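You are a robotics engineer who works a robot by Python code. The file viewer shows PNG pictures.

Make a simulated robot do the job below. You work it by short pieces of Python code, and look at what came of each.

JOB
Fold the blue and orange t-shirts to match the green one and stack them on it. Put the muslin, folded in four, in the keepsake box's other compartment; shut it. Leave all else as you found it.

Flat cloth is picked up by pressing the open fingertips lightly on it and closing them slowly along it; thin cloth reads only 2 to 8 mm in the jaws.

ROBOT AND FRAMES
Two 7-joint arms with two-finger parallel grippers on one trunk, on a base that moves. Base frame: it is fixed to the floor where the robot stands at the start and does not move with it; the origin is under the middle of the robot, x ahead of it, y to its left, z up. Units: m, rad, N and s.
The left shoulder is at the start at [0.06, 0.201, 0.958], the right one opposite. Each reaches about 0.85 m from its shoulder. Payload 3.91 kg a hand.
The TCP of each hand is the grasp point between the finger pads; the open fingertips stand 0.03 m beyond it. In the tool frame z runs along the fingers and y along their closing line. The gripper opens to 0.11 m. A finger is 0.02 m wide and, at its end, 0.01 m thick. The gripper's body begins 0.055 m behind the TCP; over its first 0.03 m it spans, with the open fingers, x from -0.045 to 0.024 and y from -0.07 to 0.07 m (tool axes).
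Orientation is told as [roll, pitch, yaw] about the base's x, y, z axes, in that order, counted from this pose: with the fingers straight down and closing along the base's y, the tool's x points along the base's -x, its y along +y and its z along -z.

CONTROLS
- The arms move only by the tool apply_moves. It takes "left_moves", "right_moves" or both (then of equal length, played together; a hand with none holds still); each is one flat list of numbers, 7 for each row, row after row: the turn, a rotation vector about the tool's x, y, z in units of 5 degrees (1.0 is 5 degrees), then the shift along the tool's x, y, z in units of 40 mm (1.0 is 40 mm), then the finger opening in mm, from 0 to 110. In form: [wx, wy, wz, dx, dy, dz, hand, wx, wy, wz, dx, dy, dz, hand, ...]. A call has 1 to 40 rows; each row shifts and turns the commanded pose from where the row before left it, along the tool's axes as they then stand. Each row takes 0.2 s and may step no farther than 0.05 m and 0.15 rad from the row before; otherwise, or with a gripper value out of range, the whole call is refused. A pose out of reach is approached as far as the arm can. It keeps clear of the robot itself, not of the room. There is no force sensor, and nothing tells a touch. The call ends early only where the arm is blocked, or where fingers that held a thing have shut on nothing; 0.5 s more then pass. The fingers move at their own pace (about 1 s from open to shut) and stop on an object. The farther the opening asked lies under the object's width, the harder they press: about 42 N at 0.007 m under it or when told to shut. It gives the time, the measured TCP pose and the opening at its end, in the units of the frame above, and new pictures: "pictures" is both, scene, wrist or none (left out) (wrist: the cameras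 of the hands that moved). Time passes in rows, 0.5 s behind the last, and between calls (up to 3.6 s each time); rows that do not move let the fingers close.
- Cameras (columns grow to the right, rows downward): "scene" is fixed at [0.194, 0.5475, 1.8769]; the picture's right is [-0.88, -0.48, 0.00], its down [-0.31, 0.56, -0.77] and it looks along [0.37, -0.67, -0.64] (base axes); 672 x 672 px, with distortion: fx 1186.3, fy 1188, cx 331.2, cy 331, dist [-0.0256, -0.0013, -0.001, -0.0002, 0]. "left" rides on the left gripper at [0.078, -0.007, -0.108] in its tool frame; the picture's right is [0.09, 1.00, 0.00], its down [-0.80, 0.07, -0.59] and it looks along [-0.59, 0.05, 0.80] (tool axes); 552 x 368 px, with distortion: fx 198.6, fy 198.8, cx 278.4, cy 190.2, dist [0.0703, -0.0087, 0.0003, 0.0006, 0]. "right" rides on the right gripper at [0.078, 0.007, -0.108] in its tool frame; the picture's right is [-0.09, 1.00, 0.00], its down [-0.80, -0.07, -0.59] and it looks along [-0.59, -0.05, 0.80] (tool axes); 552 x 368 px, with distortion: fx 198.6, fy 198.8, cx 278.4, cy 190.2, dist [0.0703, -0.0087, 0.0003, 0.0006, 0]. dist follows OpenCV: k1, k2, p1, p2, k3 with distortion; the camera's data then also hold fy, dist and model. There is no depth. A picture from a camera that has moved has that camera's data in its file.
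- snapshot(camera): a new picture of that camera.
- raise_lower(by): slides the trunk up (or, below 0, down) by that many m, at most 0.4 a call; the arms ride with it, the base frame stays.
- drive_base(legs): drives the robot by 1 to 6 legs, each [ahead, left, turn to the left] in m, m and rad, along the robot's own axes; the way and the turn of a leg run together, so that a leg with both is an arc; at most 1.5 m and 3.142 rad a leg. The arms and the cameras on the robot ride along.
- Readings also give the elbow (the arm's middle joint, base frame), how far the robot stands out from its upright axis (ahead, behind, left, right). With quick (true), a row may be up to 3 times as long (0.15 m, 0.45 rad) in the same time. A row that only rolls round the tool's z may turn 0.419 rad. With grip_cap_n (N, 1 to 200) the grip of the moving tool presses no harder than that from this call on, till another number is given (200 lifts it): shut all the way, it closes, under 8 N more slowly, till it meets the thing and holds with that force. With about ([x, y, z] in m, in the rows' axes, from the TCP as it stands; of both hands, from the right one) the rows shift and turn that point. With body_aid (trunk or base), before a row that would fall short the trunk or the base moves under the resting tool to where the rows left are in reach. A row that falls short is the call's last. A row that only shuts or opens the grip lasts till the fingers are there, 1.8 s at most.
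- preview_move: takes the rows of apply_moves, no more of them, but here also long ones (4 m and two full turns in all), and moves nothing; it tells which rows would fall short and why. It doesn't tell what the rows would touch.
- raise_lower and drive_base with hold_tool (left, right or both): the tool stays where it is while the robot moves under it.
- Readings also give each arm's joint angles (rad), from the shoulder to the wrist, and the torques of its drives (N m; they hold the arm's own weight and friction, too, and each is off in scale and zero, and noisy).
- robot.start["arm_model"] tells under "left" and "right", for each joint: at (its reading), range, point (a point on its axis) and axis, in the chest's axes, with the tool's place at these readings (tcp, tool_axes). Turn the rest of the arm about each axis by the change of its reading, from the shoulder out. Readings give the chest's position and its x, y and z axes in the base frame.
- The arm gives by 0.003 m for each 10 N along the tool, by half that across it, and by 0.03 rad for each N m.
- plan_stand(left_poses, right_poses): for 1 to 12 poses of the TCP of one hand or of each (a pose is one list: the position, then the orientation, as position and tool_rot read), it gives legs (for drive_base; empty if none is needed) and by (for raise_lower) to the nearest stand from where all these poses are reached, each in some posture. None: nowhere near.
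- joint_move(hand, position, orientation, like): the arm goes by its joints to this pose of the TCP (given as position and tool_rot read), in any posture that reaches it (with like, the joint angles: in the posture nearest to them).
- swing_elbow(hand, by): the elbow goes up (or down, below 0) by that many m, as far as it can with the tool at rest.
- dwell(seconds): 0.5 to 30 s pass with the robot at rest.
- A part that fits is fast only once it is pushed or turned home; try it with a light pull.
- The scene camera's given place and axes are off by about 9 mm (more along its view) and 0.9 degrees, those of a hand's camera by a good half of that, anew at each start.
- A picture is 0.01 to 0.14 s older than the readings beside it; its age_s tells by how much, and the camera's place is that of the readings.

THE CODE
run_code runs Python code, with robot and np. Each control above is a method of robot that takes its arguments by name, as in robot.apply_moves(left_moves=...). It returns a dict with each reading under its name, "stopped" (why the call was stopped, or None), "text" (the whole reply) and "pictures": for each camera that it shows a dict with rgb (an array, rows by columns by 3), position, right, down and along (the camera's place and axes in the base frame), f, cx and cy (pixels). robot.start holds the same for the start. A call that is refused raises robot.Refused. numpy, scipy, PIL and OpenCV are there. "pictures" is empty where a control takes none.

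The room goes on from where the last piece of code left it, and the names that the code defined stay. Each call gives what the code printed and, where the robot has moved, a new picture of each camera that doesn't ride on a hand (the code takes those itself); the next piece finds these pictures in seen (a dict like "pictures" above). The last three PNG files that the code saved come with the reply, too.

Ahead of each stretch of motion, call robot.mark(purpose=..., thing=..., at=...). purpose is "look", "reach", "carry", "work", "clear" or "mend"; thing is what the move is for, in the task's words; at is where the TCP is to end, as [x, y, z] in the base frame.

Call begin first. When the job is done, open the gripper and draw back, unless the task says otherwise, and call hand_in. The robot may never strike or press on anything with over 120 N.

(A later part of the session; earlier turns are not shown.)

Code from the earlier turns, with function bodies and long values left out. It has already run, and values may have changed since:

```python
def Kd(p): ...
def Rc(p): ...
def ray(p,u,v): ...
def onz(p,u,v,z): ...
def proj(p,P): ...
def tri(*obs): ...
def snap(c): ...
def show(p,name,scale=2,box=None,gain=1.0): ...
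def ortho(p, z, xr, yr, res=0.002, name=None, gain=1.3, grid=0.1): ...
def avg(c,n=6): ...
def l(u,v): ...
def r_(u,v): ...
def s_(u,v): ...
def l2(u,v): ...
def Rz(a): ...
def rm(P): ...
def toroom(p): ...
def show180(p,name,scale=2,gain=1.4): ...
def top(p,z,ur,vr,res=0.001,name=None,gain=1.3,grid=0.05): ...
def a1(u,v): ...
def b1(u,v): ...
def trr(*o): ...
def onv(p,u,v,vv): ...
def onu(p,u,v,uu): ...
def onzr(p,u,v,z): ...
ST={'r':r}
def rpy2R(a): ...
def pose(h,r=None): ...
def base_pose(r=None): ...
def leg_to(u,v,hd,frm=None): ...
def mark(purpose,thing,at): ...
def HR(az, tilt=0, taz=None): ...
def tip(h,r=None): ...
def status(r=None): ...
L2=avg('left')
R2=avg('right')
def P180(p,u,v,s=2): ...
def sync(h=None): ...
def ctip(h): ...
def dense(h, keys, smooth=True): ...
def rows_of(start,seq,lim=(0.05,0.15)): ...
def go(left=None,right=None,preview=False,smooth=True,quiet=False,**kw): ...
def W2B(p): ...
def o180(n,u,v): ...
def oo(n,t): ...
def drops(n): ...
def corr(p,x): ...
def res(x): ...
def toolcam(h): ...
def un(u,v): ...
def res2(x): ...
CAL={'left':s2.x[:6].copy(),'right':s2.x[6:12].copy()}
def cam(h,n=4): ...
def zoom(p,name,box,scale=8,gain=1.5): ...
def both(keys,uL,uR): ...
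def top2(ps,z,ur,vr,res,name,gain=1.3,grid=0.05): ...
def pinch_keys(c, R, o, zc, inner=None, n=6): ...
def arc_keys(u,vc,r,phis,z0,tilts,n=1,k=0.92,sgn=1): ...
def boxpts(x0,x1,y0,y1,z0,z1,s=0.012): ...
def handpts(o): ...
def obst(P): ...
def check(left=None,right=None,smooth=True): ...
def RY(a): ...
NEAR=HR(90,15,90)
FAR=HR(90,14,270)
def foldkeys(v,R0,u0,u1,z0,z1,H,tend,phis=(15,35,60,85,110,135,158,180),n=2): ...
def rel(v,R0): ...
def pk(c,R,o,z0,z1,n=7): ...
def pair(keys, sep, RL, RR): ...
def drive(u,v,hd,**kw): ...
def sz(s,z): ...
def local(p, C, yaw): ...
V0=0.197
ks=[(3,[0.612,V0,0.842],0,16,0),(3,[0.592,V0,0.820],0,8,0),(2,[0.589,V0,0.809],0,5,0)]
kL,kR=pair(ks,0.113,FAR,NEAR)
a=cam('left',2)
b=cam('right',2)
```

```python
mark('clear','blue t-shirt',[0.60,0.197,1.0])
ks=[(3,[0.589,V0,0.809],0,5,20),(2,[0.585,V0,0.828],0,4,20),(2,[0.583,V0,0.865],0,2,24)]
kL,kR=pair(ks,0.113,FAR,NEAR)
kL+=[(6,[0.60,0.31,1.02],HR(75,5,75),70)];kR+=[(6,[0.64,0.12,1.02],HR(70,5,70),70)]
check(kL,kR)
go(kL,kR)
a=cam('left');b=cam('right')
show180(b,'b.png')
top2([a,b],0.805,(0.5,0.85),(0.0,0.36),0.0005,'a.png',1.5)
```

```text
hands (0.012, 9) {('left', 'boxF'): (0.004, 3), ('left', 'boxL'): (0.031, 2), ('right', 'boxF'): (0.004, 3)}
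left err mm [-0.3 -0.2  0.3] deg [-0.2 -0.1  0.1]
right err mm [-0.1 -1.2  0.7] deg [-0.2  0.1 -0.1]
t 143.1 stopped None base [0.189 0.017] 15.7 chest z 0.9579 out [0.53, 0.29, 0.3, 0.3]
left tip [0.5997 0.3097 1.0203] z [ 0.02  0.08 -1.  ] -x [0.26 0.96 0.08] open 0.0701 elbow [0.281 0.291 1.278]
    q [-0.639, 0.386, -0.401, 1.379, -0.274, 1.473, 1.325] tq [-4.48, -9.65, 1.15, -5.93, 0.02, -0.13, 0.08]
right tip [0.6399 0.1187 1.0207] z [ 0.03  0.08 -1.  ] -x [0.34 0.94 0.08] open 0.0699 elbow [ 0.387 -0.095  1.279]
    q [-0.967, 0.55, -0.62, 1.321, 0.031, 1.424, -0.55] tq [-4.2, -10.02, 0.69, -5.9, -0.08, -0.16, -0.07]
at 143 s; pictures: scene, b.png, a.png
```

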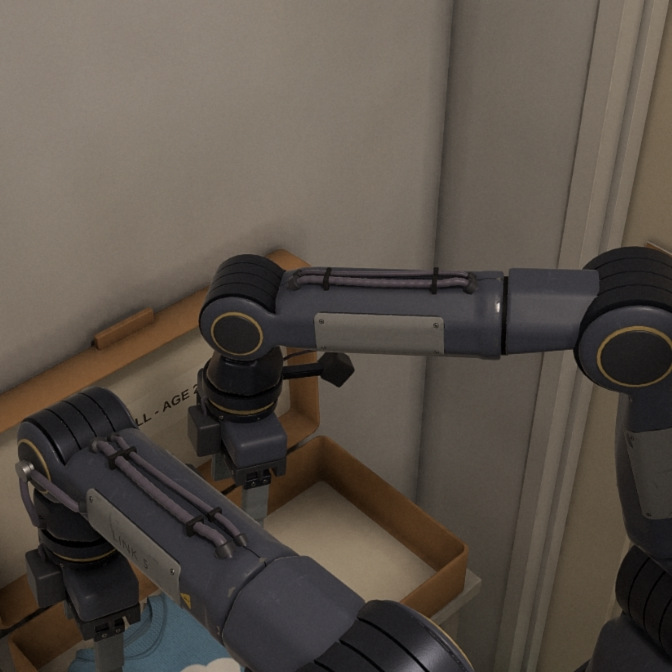

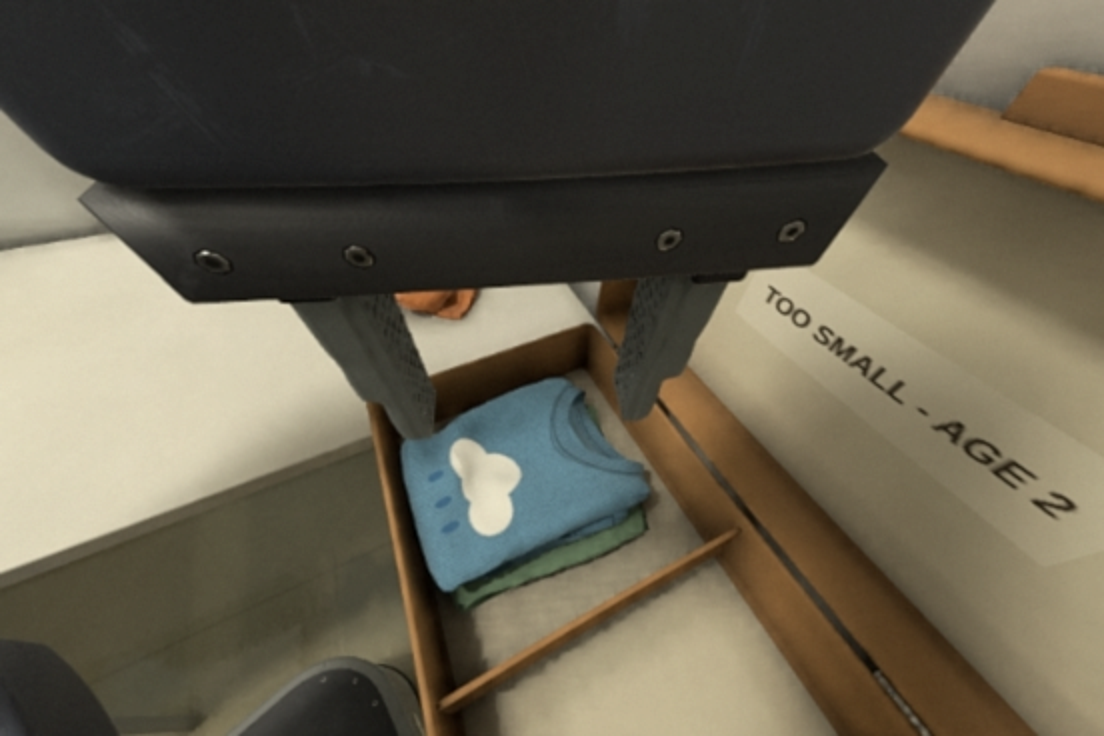

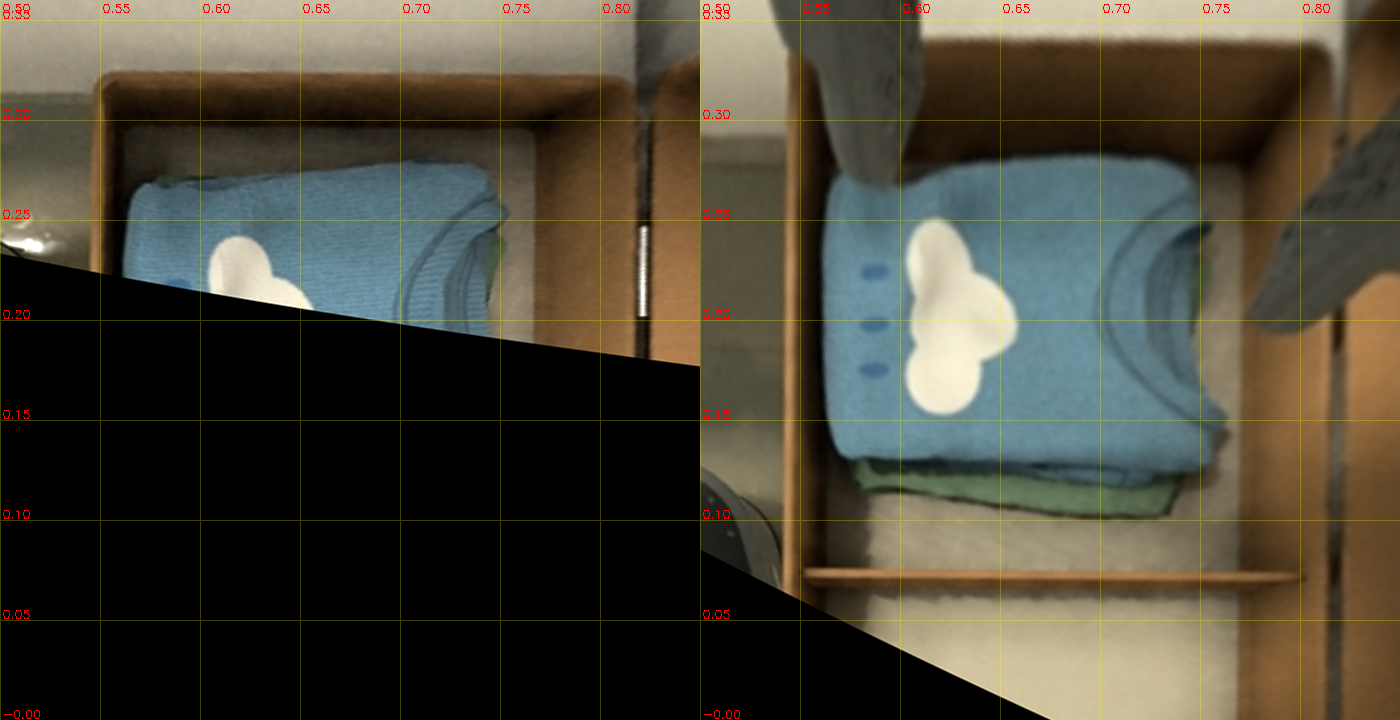

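```python
a=cam('left',10)
show180(a,'a.png')
cR2=corr(R2,CAL['right']);cL2=corr(L2,CAL['left'])
top2([a,cR2,cL2],0.78,(0.48,0.78),(0.42,0.72),0.0006,'b.png',1.6)
```

```text
at 143 s; pictures: a.png, b.png
```

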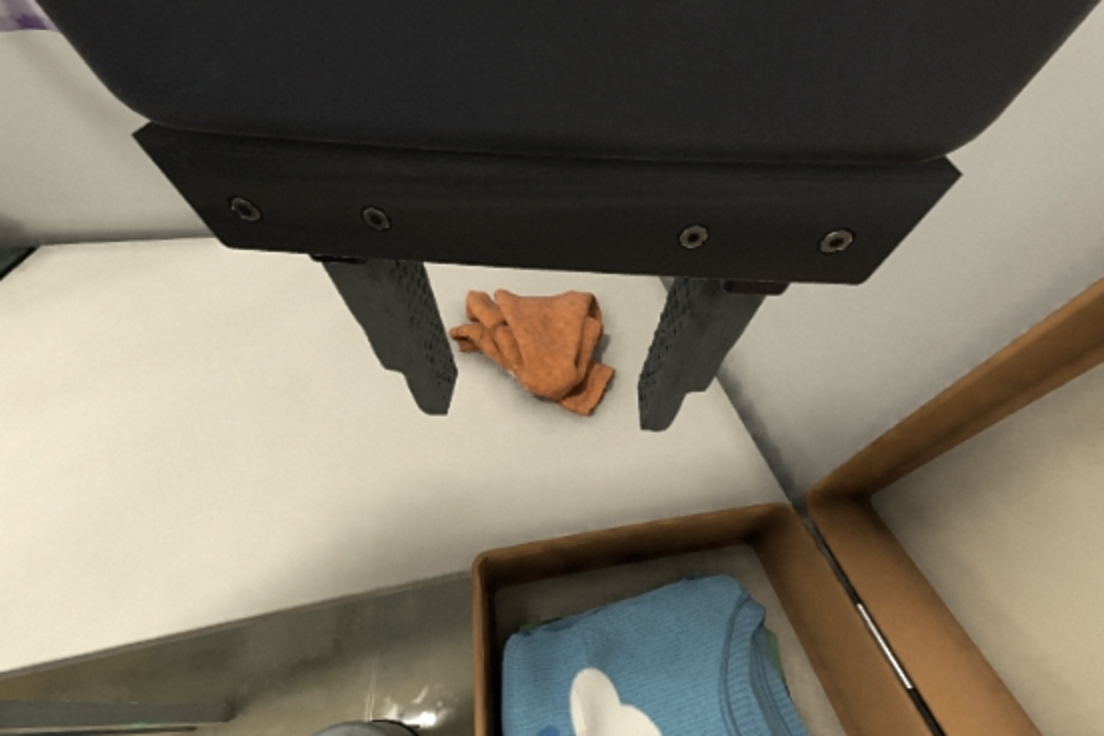

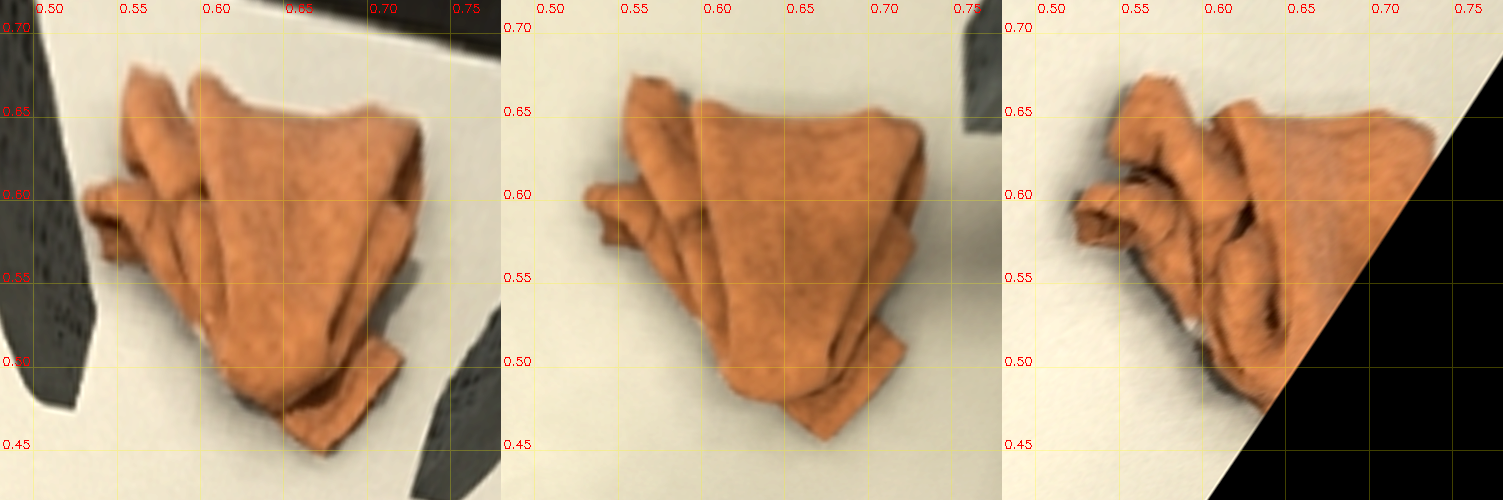

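```python
mark('reach','orange t-shirt',[0.62,0.62,0.93])
drive(0.24,0.06,75)
kR=[(9,[0.665,0.645,0.90],HR(80,8,80),70)]
kL=[(9,[0.455,0.62,0.90],HR(10,15,30),70)]
check(kL,kR);r=go(kL,kR,preview=True)
```

```text
t 146.0 stopped None base [0.238 0.061] 75.0 chest z 0.9579 out [0.53, 0.29, 0.3, 0.3]
left tip [0.2012 0.5631 1.0198] z [-0.06  0.06 -1.  ] -x [-0.69  0.71  0.08] open 0.0701 elbow [0.053 0.28  1.278]
    q [-0.639, 0.386, -0.401, 1.381, -0.274, 1.471, 1.325] tq [-4.3, -9.54, 1.16, -6.41, 0.01, 0.01, 0.03]
right tip [0.3844 0.5001 1.0199] z [-0.05  0.07 -1.  ] -x [-0.63  0.77  0.09] open 0.0699 elbow [0.439 0.174 1.279]
    q [-0.967, 0.553, -0.62, 1.321, 0.031, 1.421, -0.55] tq [-4.17, -9.53, 0.72, -6.26, -0.01, -0.11, -0.06]
hands (0.051, 0) {}
Traceback (most recent call last):
  File "code58", line 6, in <module>
    check(kL,kR);r=go(kL,kR,preview=True)
                   ~~^^^^^^^^^^^^^^^^^^^^
  File "code11", line 31, in go
    args={h+'_moves':rows_of(CMD[h],s,lim) for h,s in seqs.items()}
                     ~~~~~~~^^^^^^^^^^^^^^
  File "code11", line 22, in rows_of
    assert np.linalg.norm(d)<=lim[0]+1e-9 and (np.linalg.norm(w)<=lim[1]+1e-9 or (np.linalg.norm(w[:2])<1e-4 and abs(w[2])<0.41 and np.linalg.norm(d)<1e-6)),('step',len(out)//7,np.linalg.norm(d),np.linalg.norm(w))
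           ^^^^^^^^^^^^^^^^^^^^^^^^^^^^^^^^^^^^^^^^^^^^^^^^^^^^^^^^^^^^^^^^^^^^^^^^^^^^^^^^^^^^^^^^^^^^^^^^^^^^^^^^^^^^^^^^^^^^^^^^^^^^^^^^^^^^^^^^^^^^^^^^^
AssertionError: ('step', 0, np.float64(0.03126655587393193), np.float64(0.240933425851101))
at 146 s; pictures: scene
```

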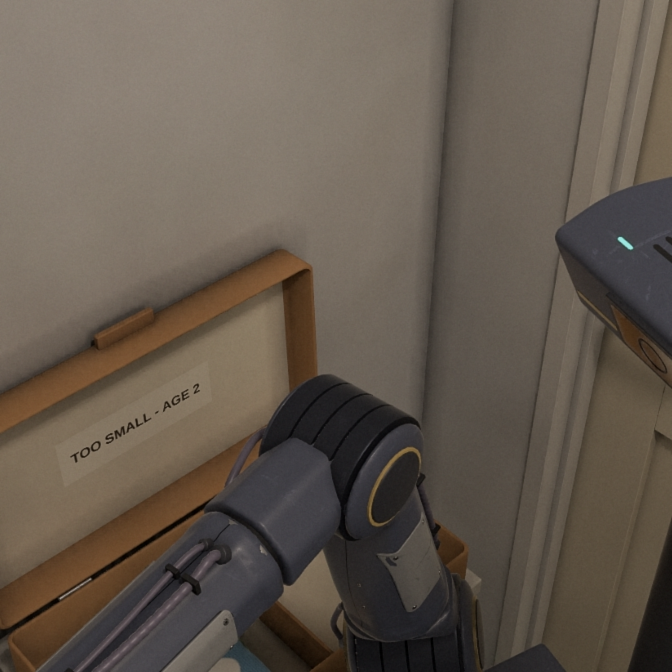

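```python
kR=[(10,[0.665,0.675,0.875],HR(175,12,70),110)]
check(None,kR);r=go(None,kR,preview=True)
if 'every row' in r['text']:
    go(None,kR)
    b=cam('right',8)
    show180(b,'b.png',2.5,1.5)
```

```text
hands (0.058, 0) {}
every row is in reach
right err mm [ 1.1 -0.8 -0. ] deg [-0.1 -0.   0. ]
t 148.7 stopped None base [0.238 0.061] 75.0 chest z 0.9577 out [0.77, 0.29, 0.3, 0.35]
left tip [0.202  0.5628 1.0201] z [-0.06  0.06 -1.  ] -x [-0.69  0.71  0.09] open 0.0701 elbow [0.052 0.28  1.278]
    q [-0.641, 0.382, -0.401, 1.382, -0.276, 1.473, 1.326] tq [-4.02, -9.45, 1.12, -6.46, 0.07, -0.01, 0.0]
right tip [0.6661 0.6742 0.8749] z [ 0.07  0.19 -0.98] -x [-0.99  0.09 -0.05] open 0.11 elbow [0.546 0.334 1.141]
    q [-0.148, 1.011, -0.408, 0.684, -0.009, 1.25, -1.822] tq [-7.07, -18.66, 0.24, -6.26, -0.25, -0.34, 0.04]
at 149 s; pictures: scene, b.png
```

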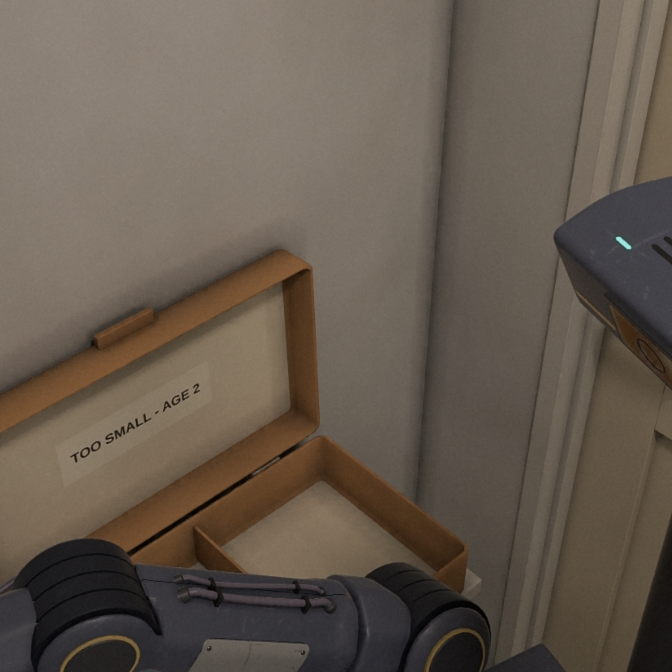

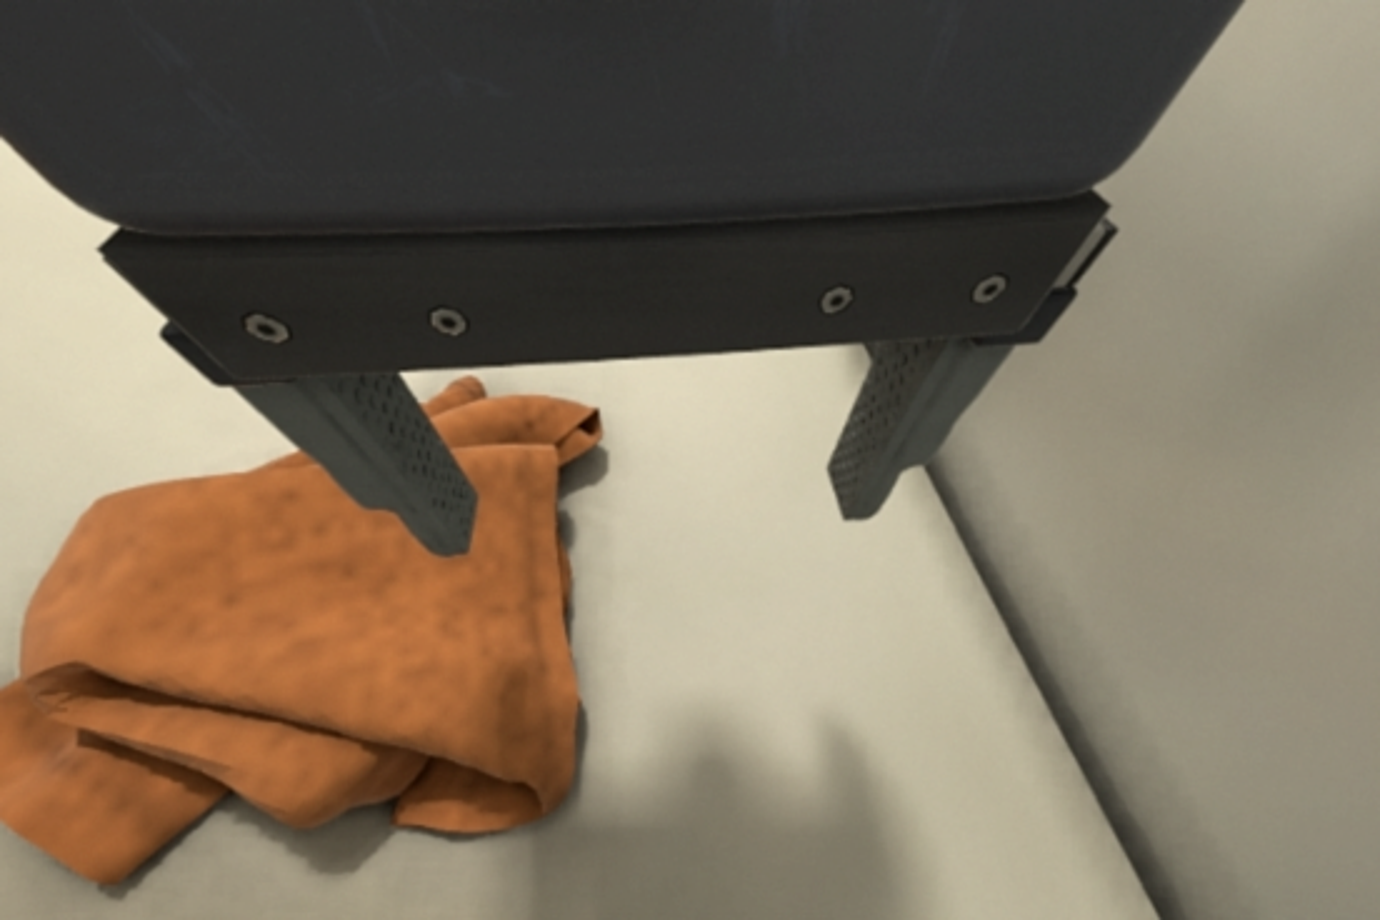

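```python
def zoom25(p,name,box,scale=8,gain=1.5):
    q=dict(p);q['rgb']=p['rgb'][::-1,::-1].copy();show(q,name,scale,tuple(int(x/2.5) for x in box),gain)
zoom25(b,'a.png',(380,350,680,550),10,1.6)
zoom25(b,'b.png',(0,620,650,920),5,1.6)
top(b,0.775,(0.48,0.80),(0.42,0.72),0.0004,'c.png',1.5)
OB1=b
```

```text
at 149 s; pictures: a.png, b.png, c.png
```

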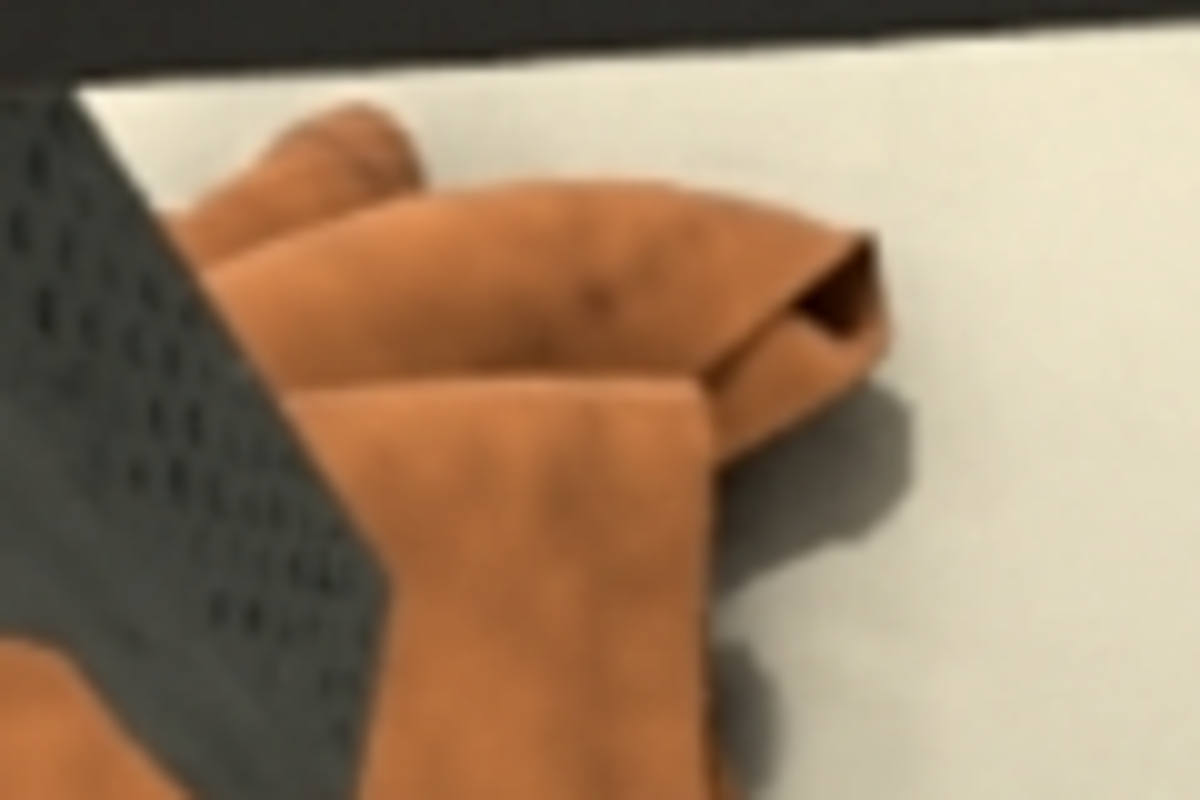

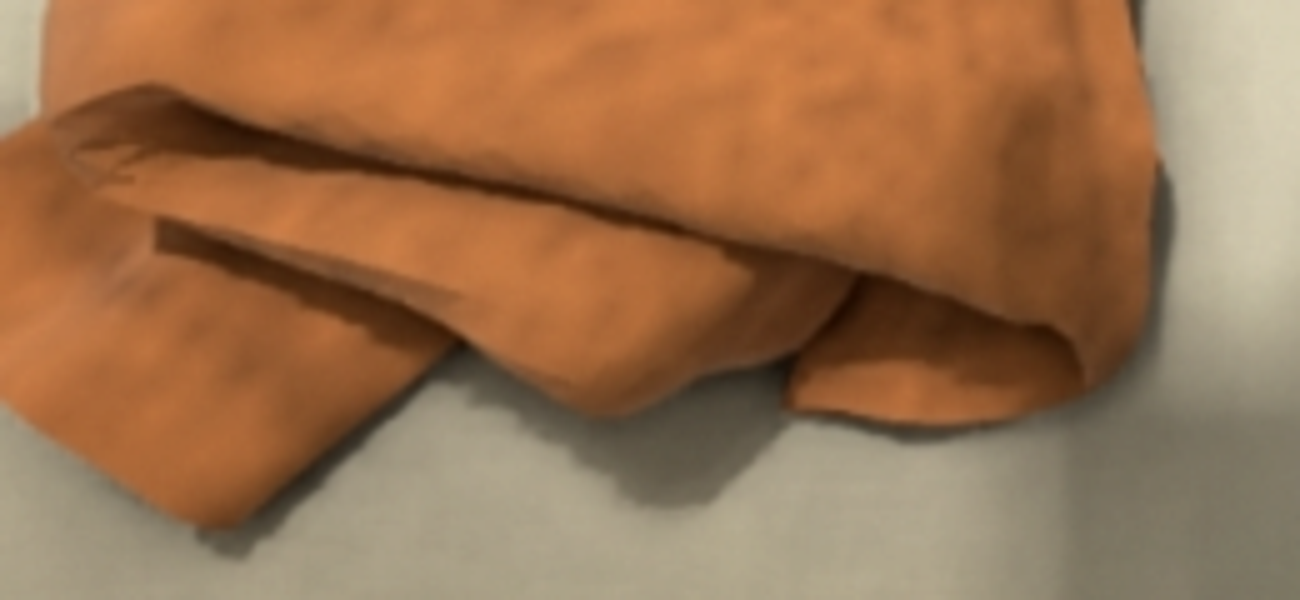

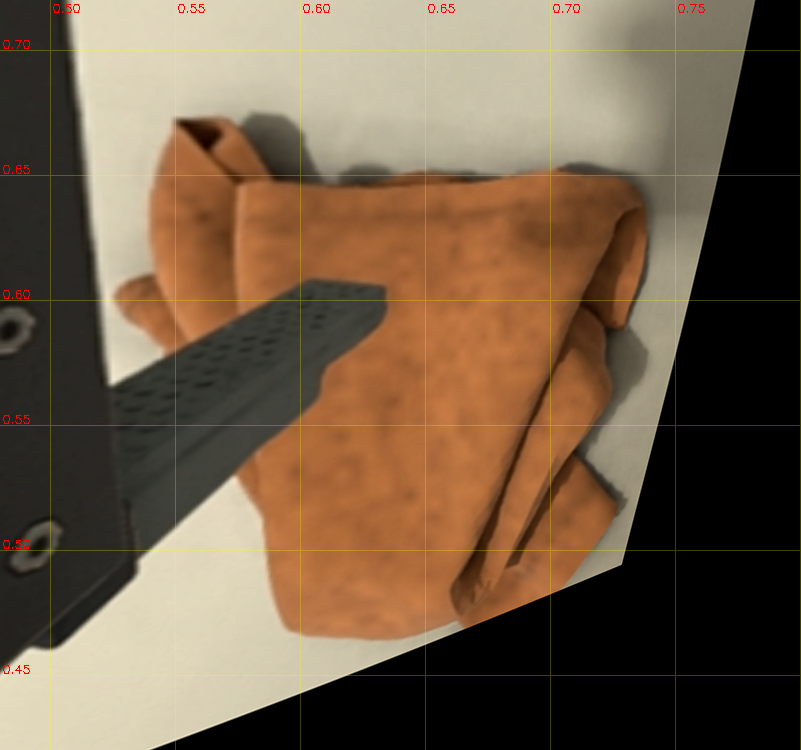

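```python
RP=HR(180,8,0)
cR=[0.727,0.620]
kR=[(5,[0.727,0.622,0.815],RP,42),(4,[*cR,0.7615],RP,42),(1,[*cR,0.7612],RP,42)]
check(None,kR);r=go(None,kR,preview=True)
if 'every row' in r['text']:
    mark('reach','orange t-shirt',[0.723,0.62,0.79])
    go(None,kR)
    b=cam('right',3)
    show180(b,'b.png',2,1.5)
```

```text
hands (0.316, 0) {}
every row is in reach
right err mm [1.9 0.2 3.1] deg [ 0.2 -0.   0.1]
t 150.8 stopped None base [0.238 0.061] 75.0 chest z 0.9579 out [0.72, 0.29, 0.3, 0.4]
left tip [0.2019 0.5626 1.0204] z [-0.06  0.06 -1.  ] -x [-0.69  0.71  0.09] open 0.0701 elbow [0.052 0.28  1.278]
    q [-0.641, 0.384, -0.401, 1.382, -0.276, 1.473, 1.326] tq [-4.13, -9.33, 1.16, -6.0, 0.03, -0.13, 0.02]
right tip [0.7289 0.6204 0.7643] z [ 0.14  0.   -0.99] -x [-0.99 -0.   -0.14] open 0.0424 elbow [0.572 0.349 1.098]
    q [-0.024, 1.124, -0.424, 0.752, -0.098, 1.185, -1.958] tq [-5.82, -15.86, 0.7, -4.0, -0.17, -0.1, -0.03]
at 151 s; pictures: scene, b.png
```

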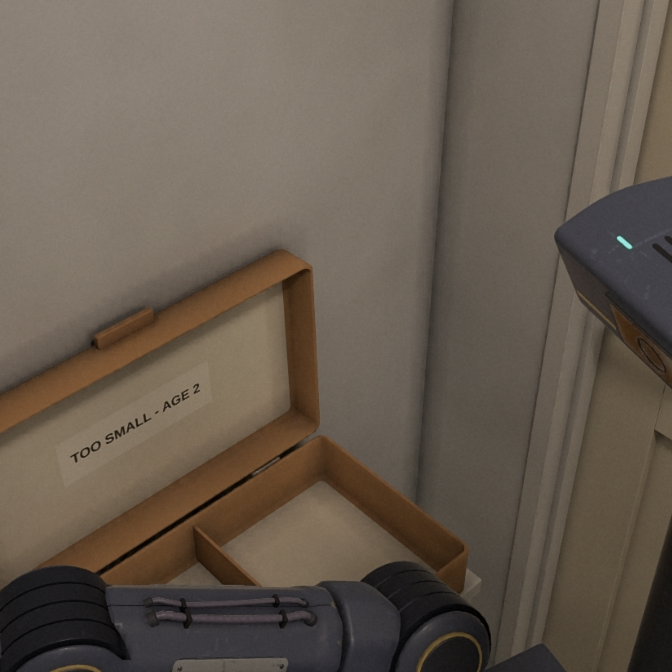

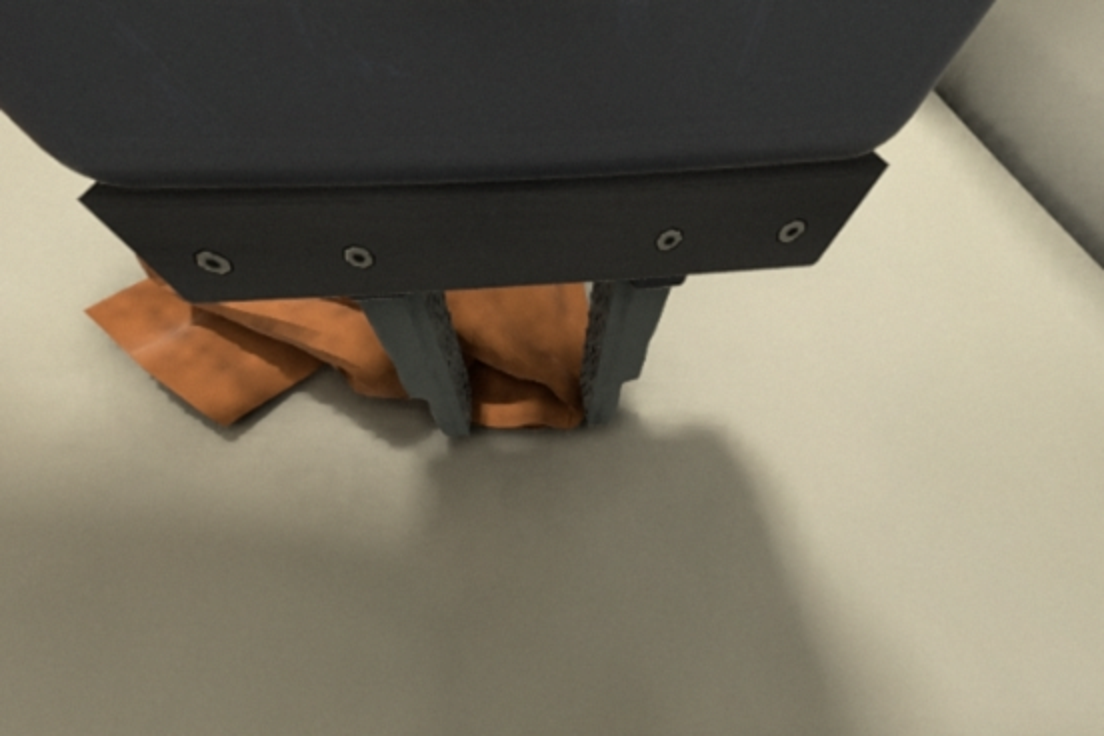

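```python
mark('work','orange t-shirt',[0.60,0.59,1.05])
go(None,pk(cR,RP,42,0.7612,0.7612),quiet=True);print(ST['r']['right_opening'])
if ST['r']['right_opening']>0.0015:
    kR=[(3,[0.72,0.62,0.82],HR(180,8,20),0),(9,[0.61,0.595,1.03],HR(180,28,80),0)]
    kL=[(12,[0.21,0.55,1.0],HR(50,35,20),60)]
    check(kL,kR);go(kL,kR)
    a=cam('left',2);b=cam('right',2)
    show180(a,'a.png');show180(b,'b.png')
```

```text
0.0061
hands (0.325, 11) {}
left err mm [ 0.6 -0.6  0.3] deg [0.3 0.  0. ]
right err mm [ 1.4 -0.2  0.2] deg [-0.3 -0.1  0. ]
t 162.8 stopped None base [0.238 0.061] 75.0 chest z 0.9581 out [0.63, 0.29, 0.37, 0.33]
left tip [0.2106 0.5496 1.0004] z [ 0.54  0.2  -0.82] -x [0.5  0.71 0.5 ] open 0.0611 elbow [-0.036  0.225  1.278]
    q [-0.321, 0.079, -0.278, 1.801, 0.208, 0.922, -0.545] tq [-2.58, -6.46, 1.86, -5.68, 0.62, -0.39, 0.02]
right tip [0.6115 0.5947 1.0302] z [ 0.08  0.46 -0.88] -x [-1.    0.02 -0.08] open 0.0059 elbow [0.526 0.181 1.267]
    q [-0.464, 0.447, -0.466, 1.271, -0.136, 0.993, -1.792] tq [-5.36, -10.07, 1.89, -7.06, -0.09, -0.52, -0.01]
at 163 s; pictures: scene, a.png, b.png
```

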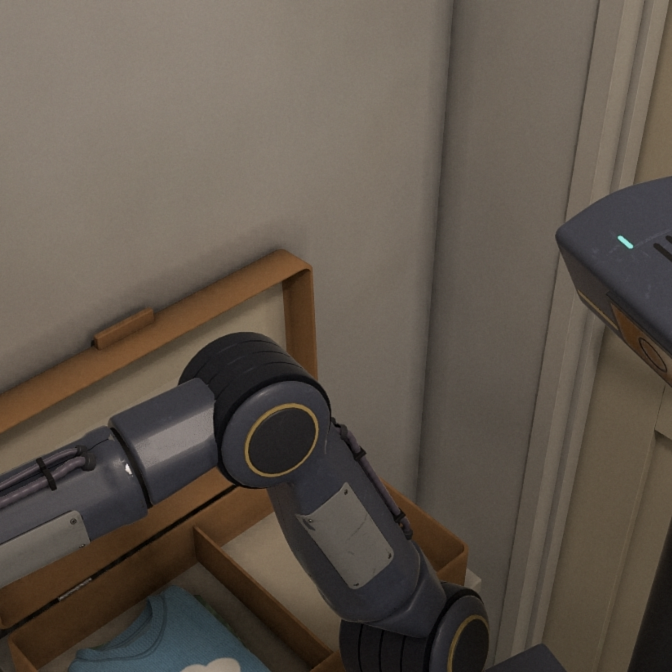

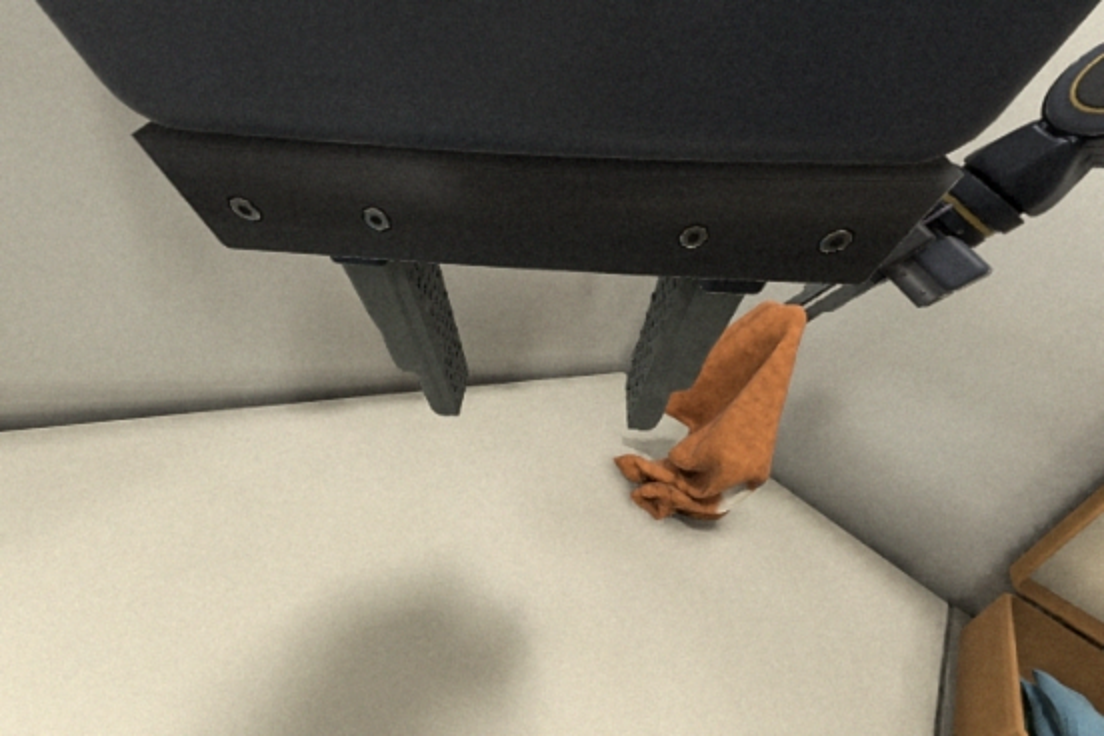

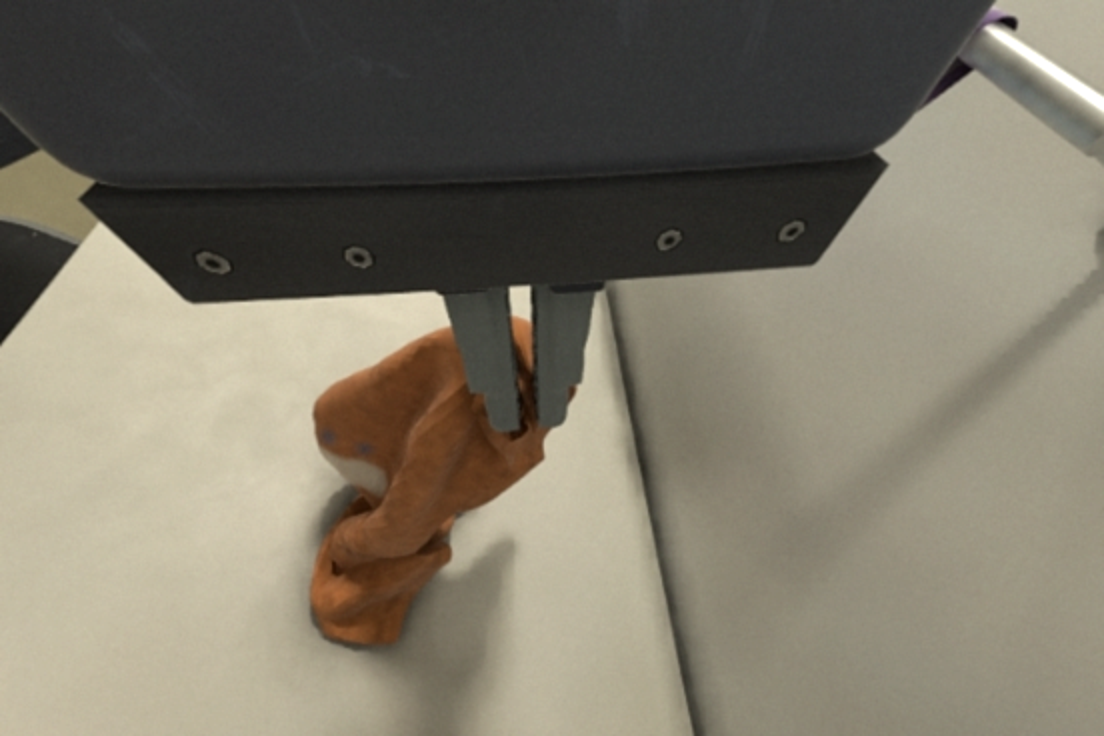

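```python
kR=[(10,[0.49,0.56,1.27],HR(180,50,90),0)]
kL=[(10,[0.24,0.58,1.02],HR(3,62,3),90)]
check(kL,kR);r=go(kL,kR,preview=True)
if 'every row' in r['text']:
    mark('work','orange t-shirt',[0.49,0.54,1.29])
    go(kL,kR)
    robot_r=robot.dwell(seconds=1.0)
    a=cam('left',1);b=cam('right',1)
    show180(a,'a.png');show180(b,'b.png')
```

```text
hands (0.312, 3) {}
every row is in reach
left err mm [-0.6 -0.1  0.2] deg [0.2 0.3 0.1]
right err mm [-0.2  0.2  0.2] deg [-0.2 -0.2  0.2]
t 166.6 stopped None base [0.238 0.061] 75.0 chest z 0.9581 out [0.56, 0.29, 0.39, 0.34]
left tip [0.2394 0.58   1.0201] z [ 0.88  0.05 -0.47] -x [0.47 0.02 0.88] open 0.0901 elbow [-0.022  0.29   1.264]
    q [-0.007, 0.272, -0.215, 1.688, 0.878, 1.162, -1.871] tq [-4.2, -11.59, 2.16, -5.33, 0.95, 0.2, 0.09]
right tip [0.4898 0.5602 1.2701] z [-0.    0.76 -0.65] -x [-1. -0. -0.] open 0.0059 elbow [0.522 0.1   1.287]
    q [-0.829, 0.223, -0.353, 1.063, -0.356, 1.154, -1.461] tq [-3.01, -5.11, 2.24, -6.59, -0.12, -0.99, -0.08]
at 168 s; pictures: scene, a.png, b.png
```

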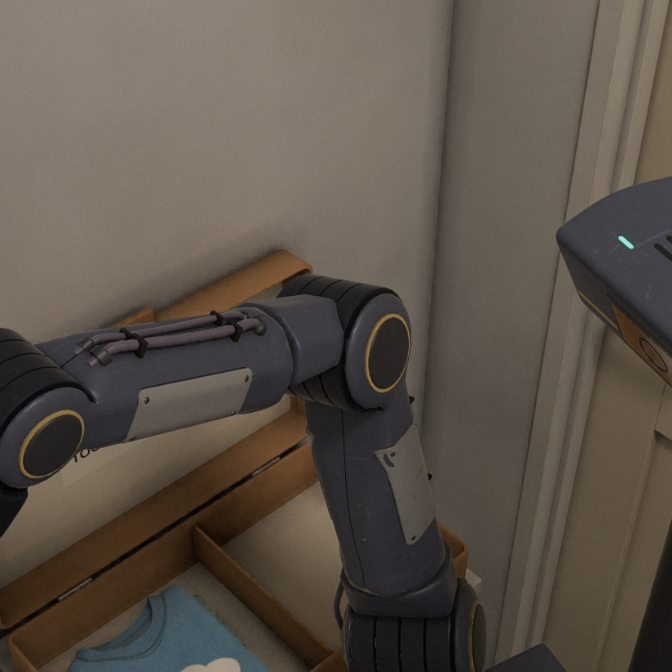

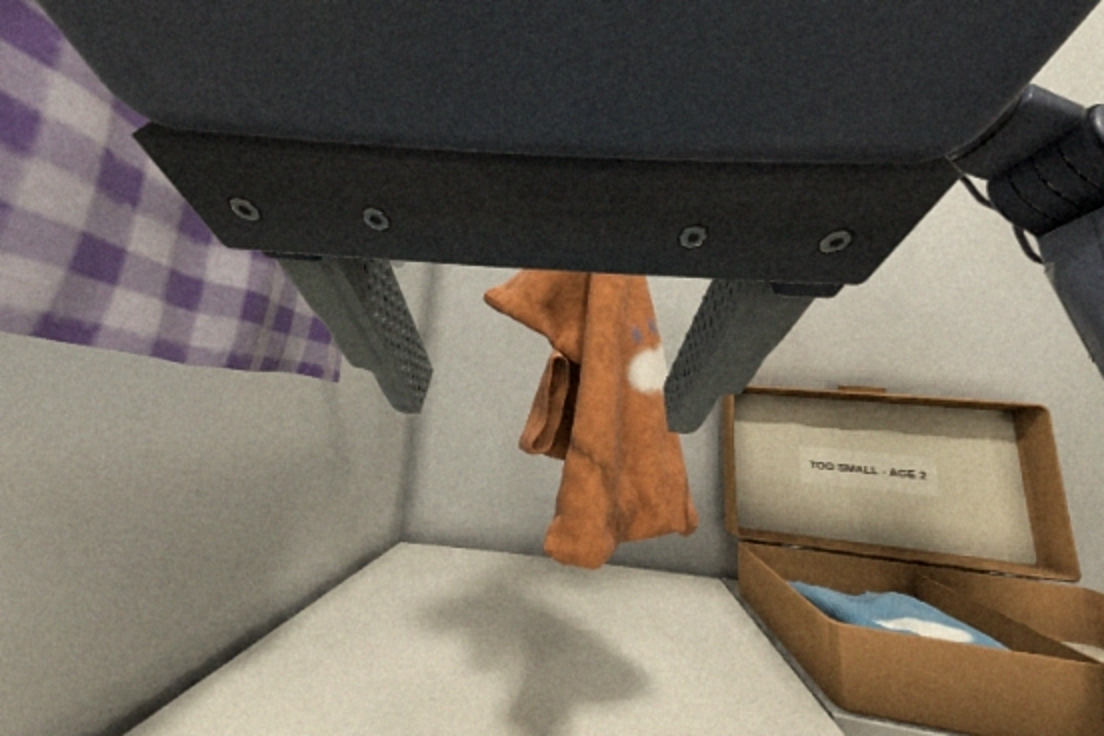

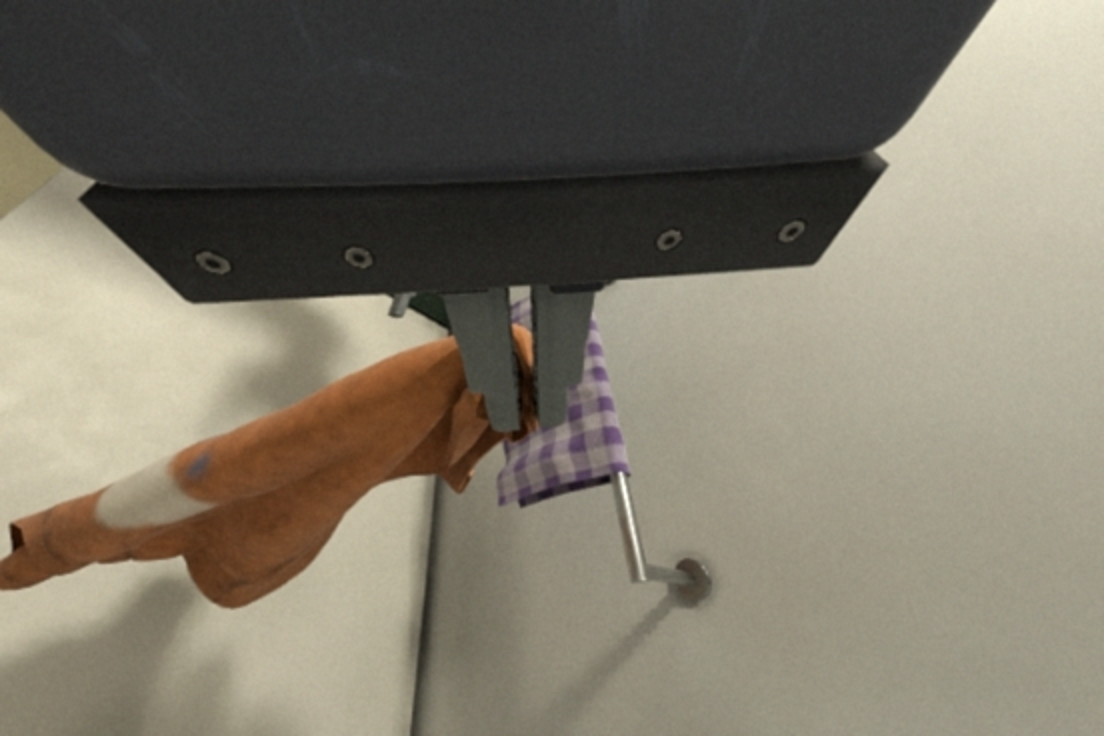

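```python
a=cam('left',4);b=cam('right',4)
zoom(a,'a.png',(440,240,740,600),6,1.6)
zoom(b,'b.png',(340,320,580,540),8,2.0)
print(trr(P180(a,484,297),P180(b,460,492)))
print(toroom(a)['position'],toroom(b)['position'])
```

```text
(array([0.459, 0.664, 1.118]), [0.0062, 0.0062])
[0.08460925 0.56518343 1.01586463] [0.56634112 0.45517042 1.35883444]
at 169 s; pictures: a.png, b.png
```

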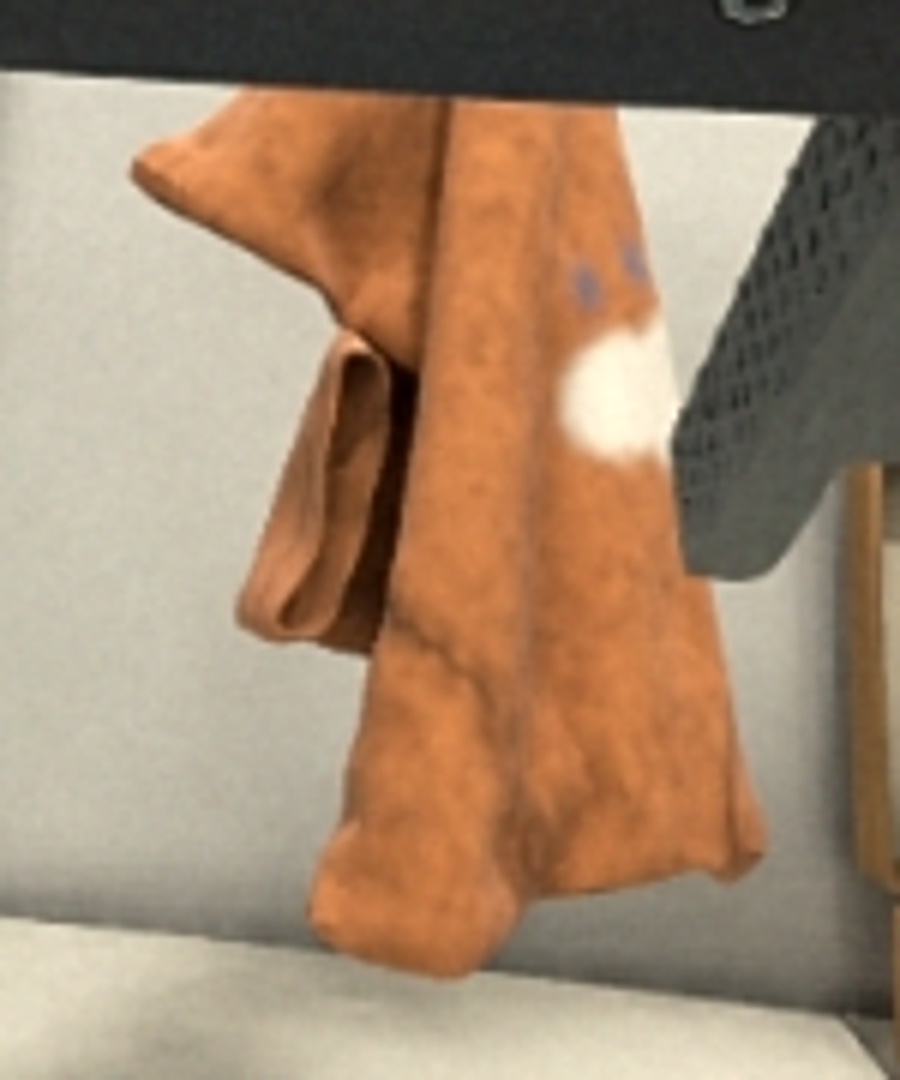

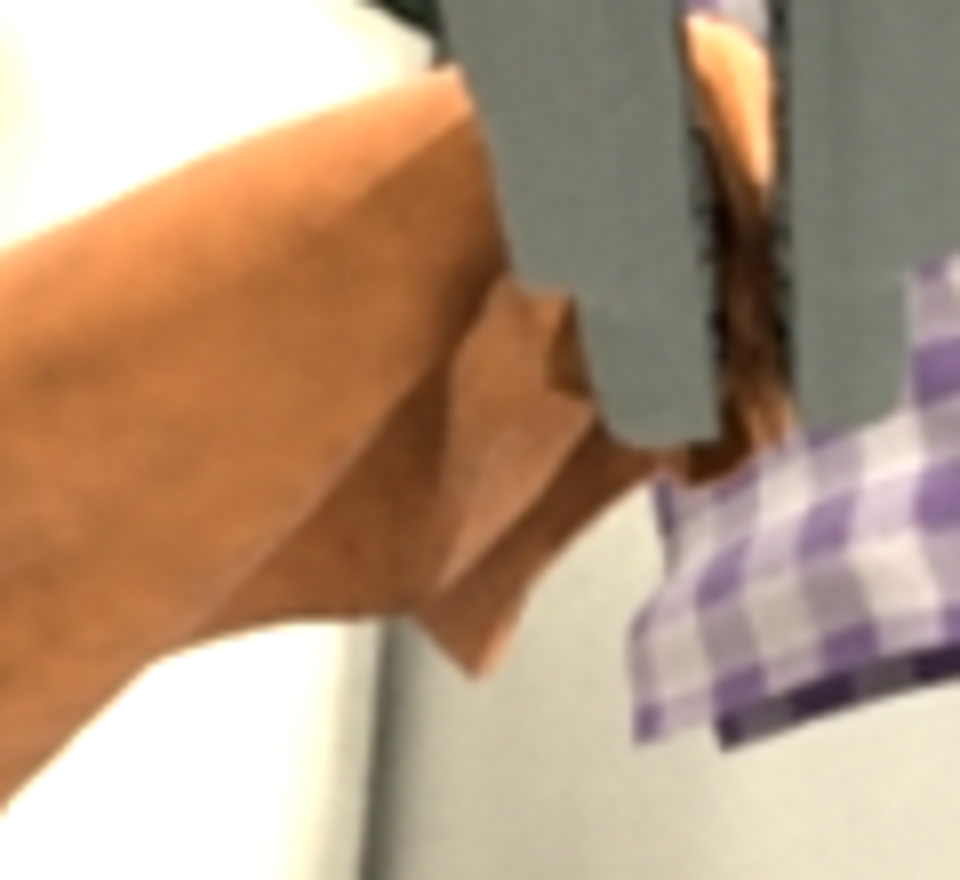

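```python
RG=HR(90,70,0)
kL=[(12,[0.405,0.643,1.137],RG,95)]
check(kL,None);r=go(kL,None,preview=True)
if 'every row' in r['text']:
    mark('reach','orange t-shirt',[0.455,0.643,1.12])
    go(kL,None)
    a=cam('left',3);b=cam('right',3)
    show180(a,'a.png');show180(b,'b.png')
```

```text
hands (0.12, 11) {}
every row is in reach
left err mm [ 0.4 -0.7 -0.4] deg [ 0.1  0.2 -0. ]
t 172.4 stopped None base [0.238 0.061] 75.0 chest z 0.9582 out [0.63, 0.29, 0.3, 0.34]
left tip [0.4054 0.6423 1.1365] z [ 0.94  0.   -0.35] -x [0. 1. 0.] open 0.0961 elbow [0.068 0.352 1.245]
    q [-0.333, 0.578, -0.278, 1.129, 1.026, 1.183, 0.049] tq [-5.73, -15.26, 1.7, -6.11, 1.1, -0.08, 0.01]
right tip [0.4903 0.5603 1.2703] z [ 0.    0.76 -0.65] -x [-1. -0. -0.] open 0.0059 elbow [0.522 0.1   1.287]
    q [-0.829, 0.223, -0.353, 1.061, -0.358, 1.155, -1.459] tq [-3.51, -5.49, 2.05, -6.4, -0.19, -1.0, -0.05]
at 172 s; pictures: scene, a.png, b.png
```

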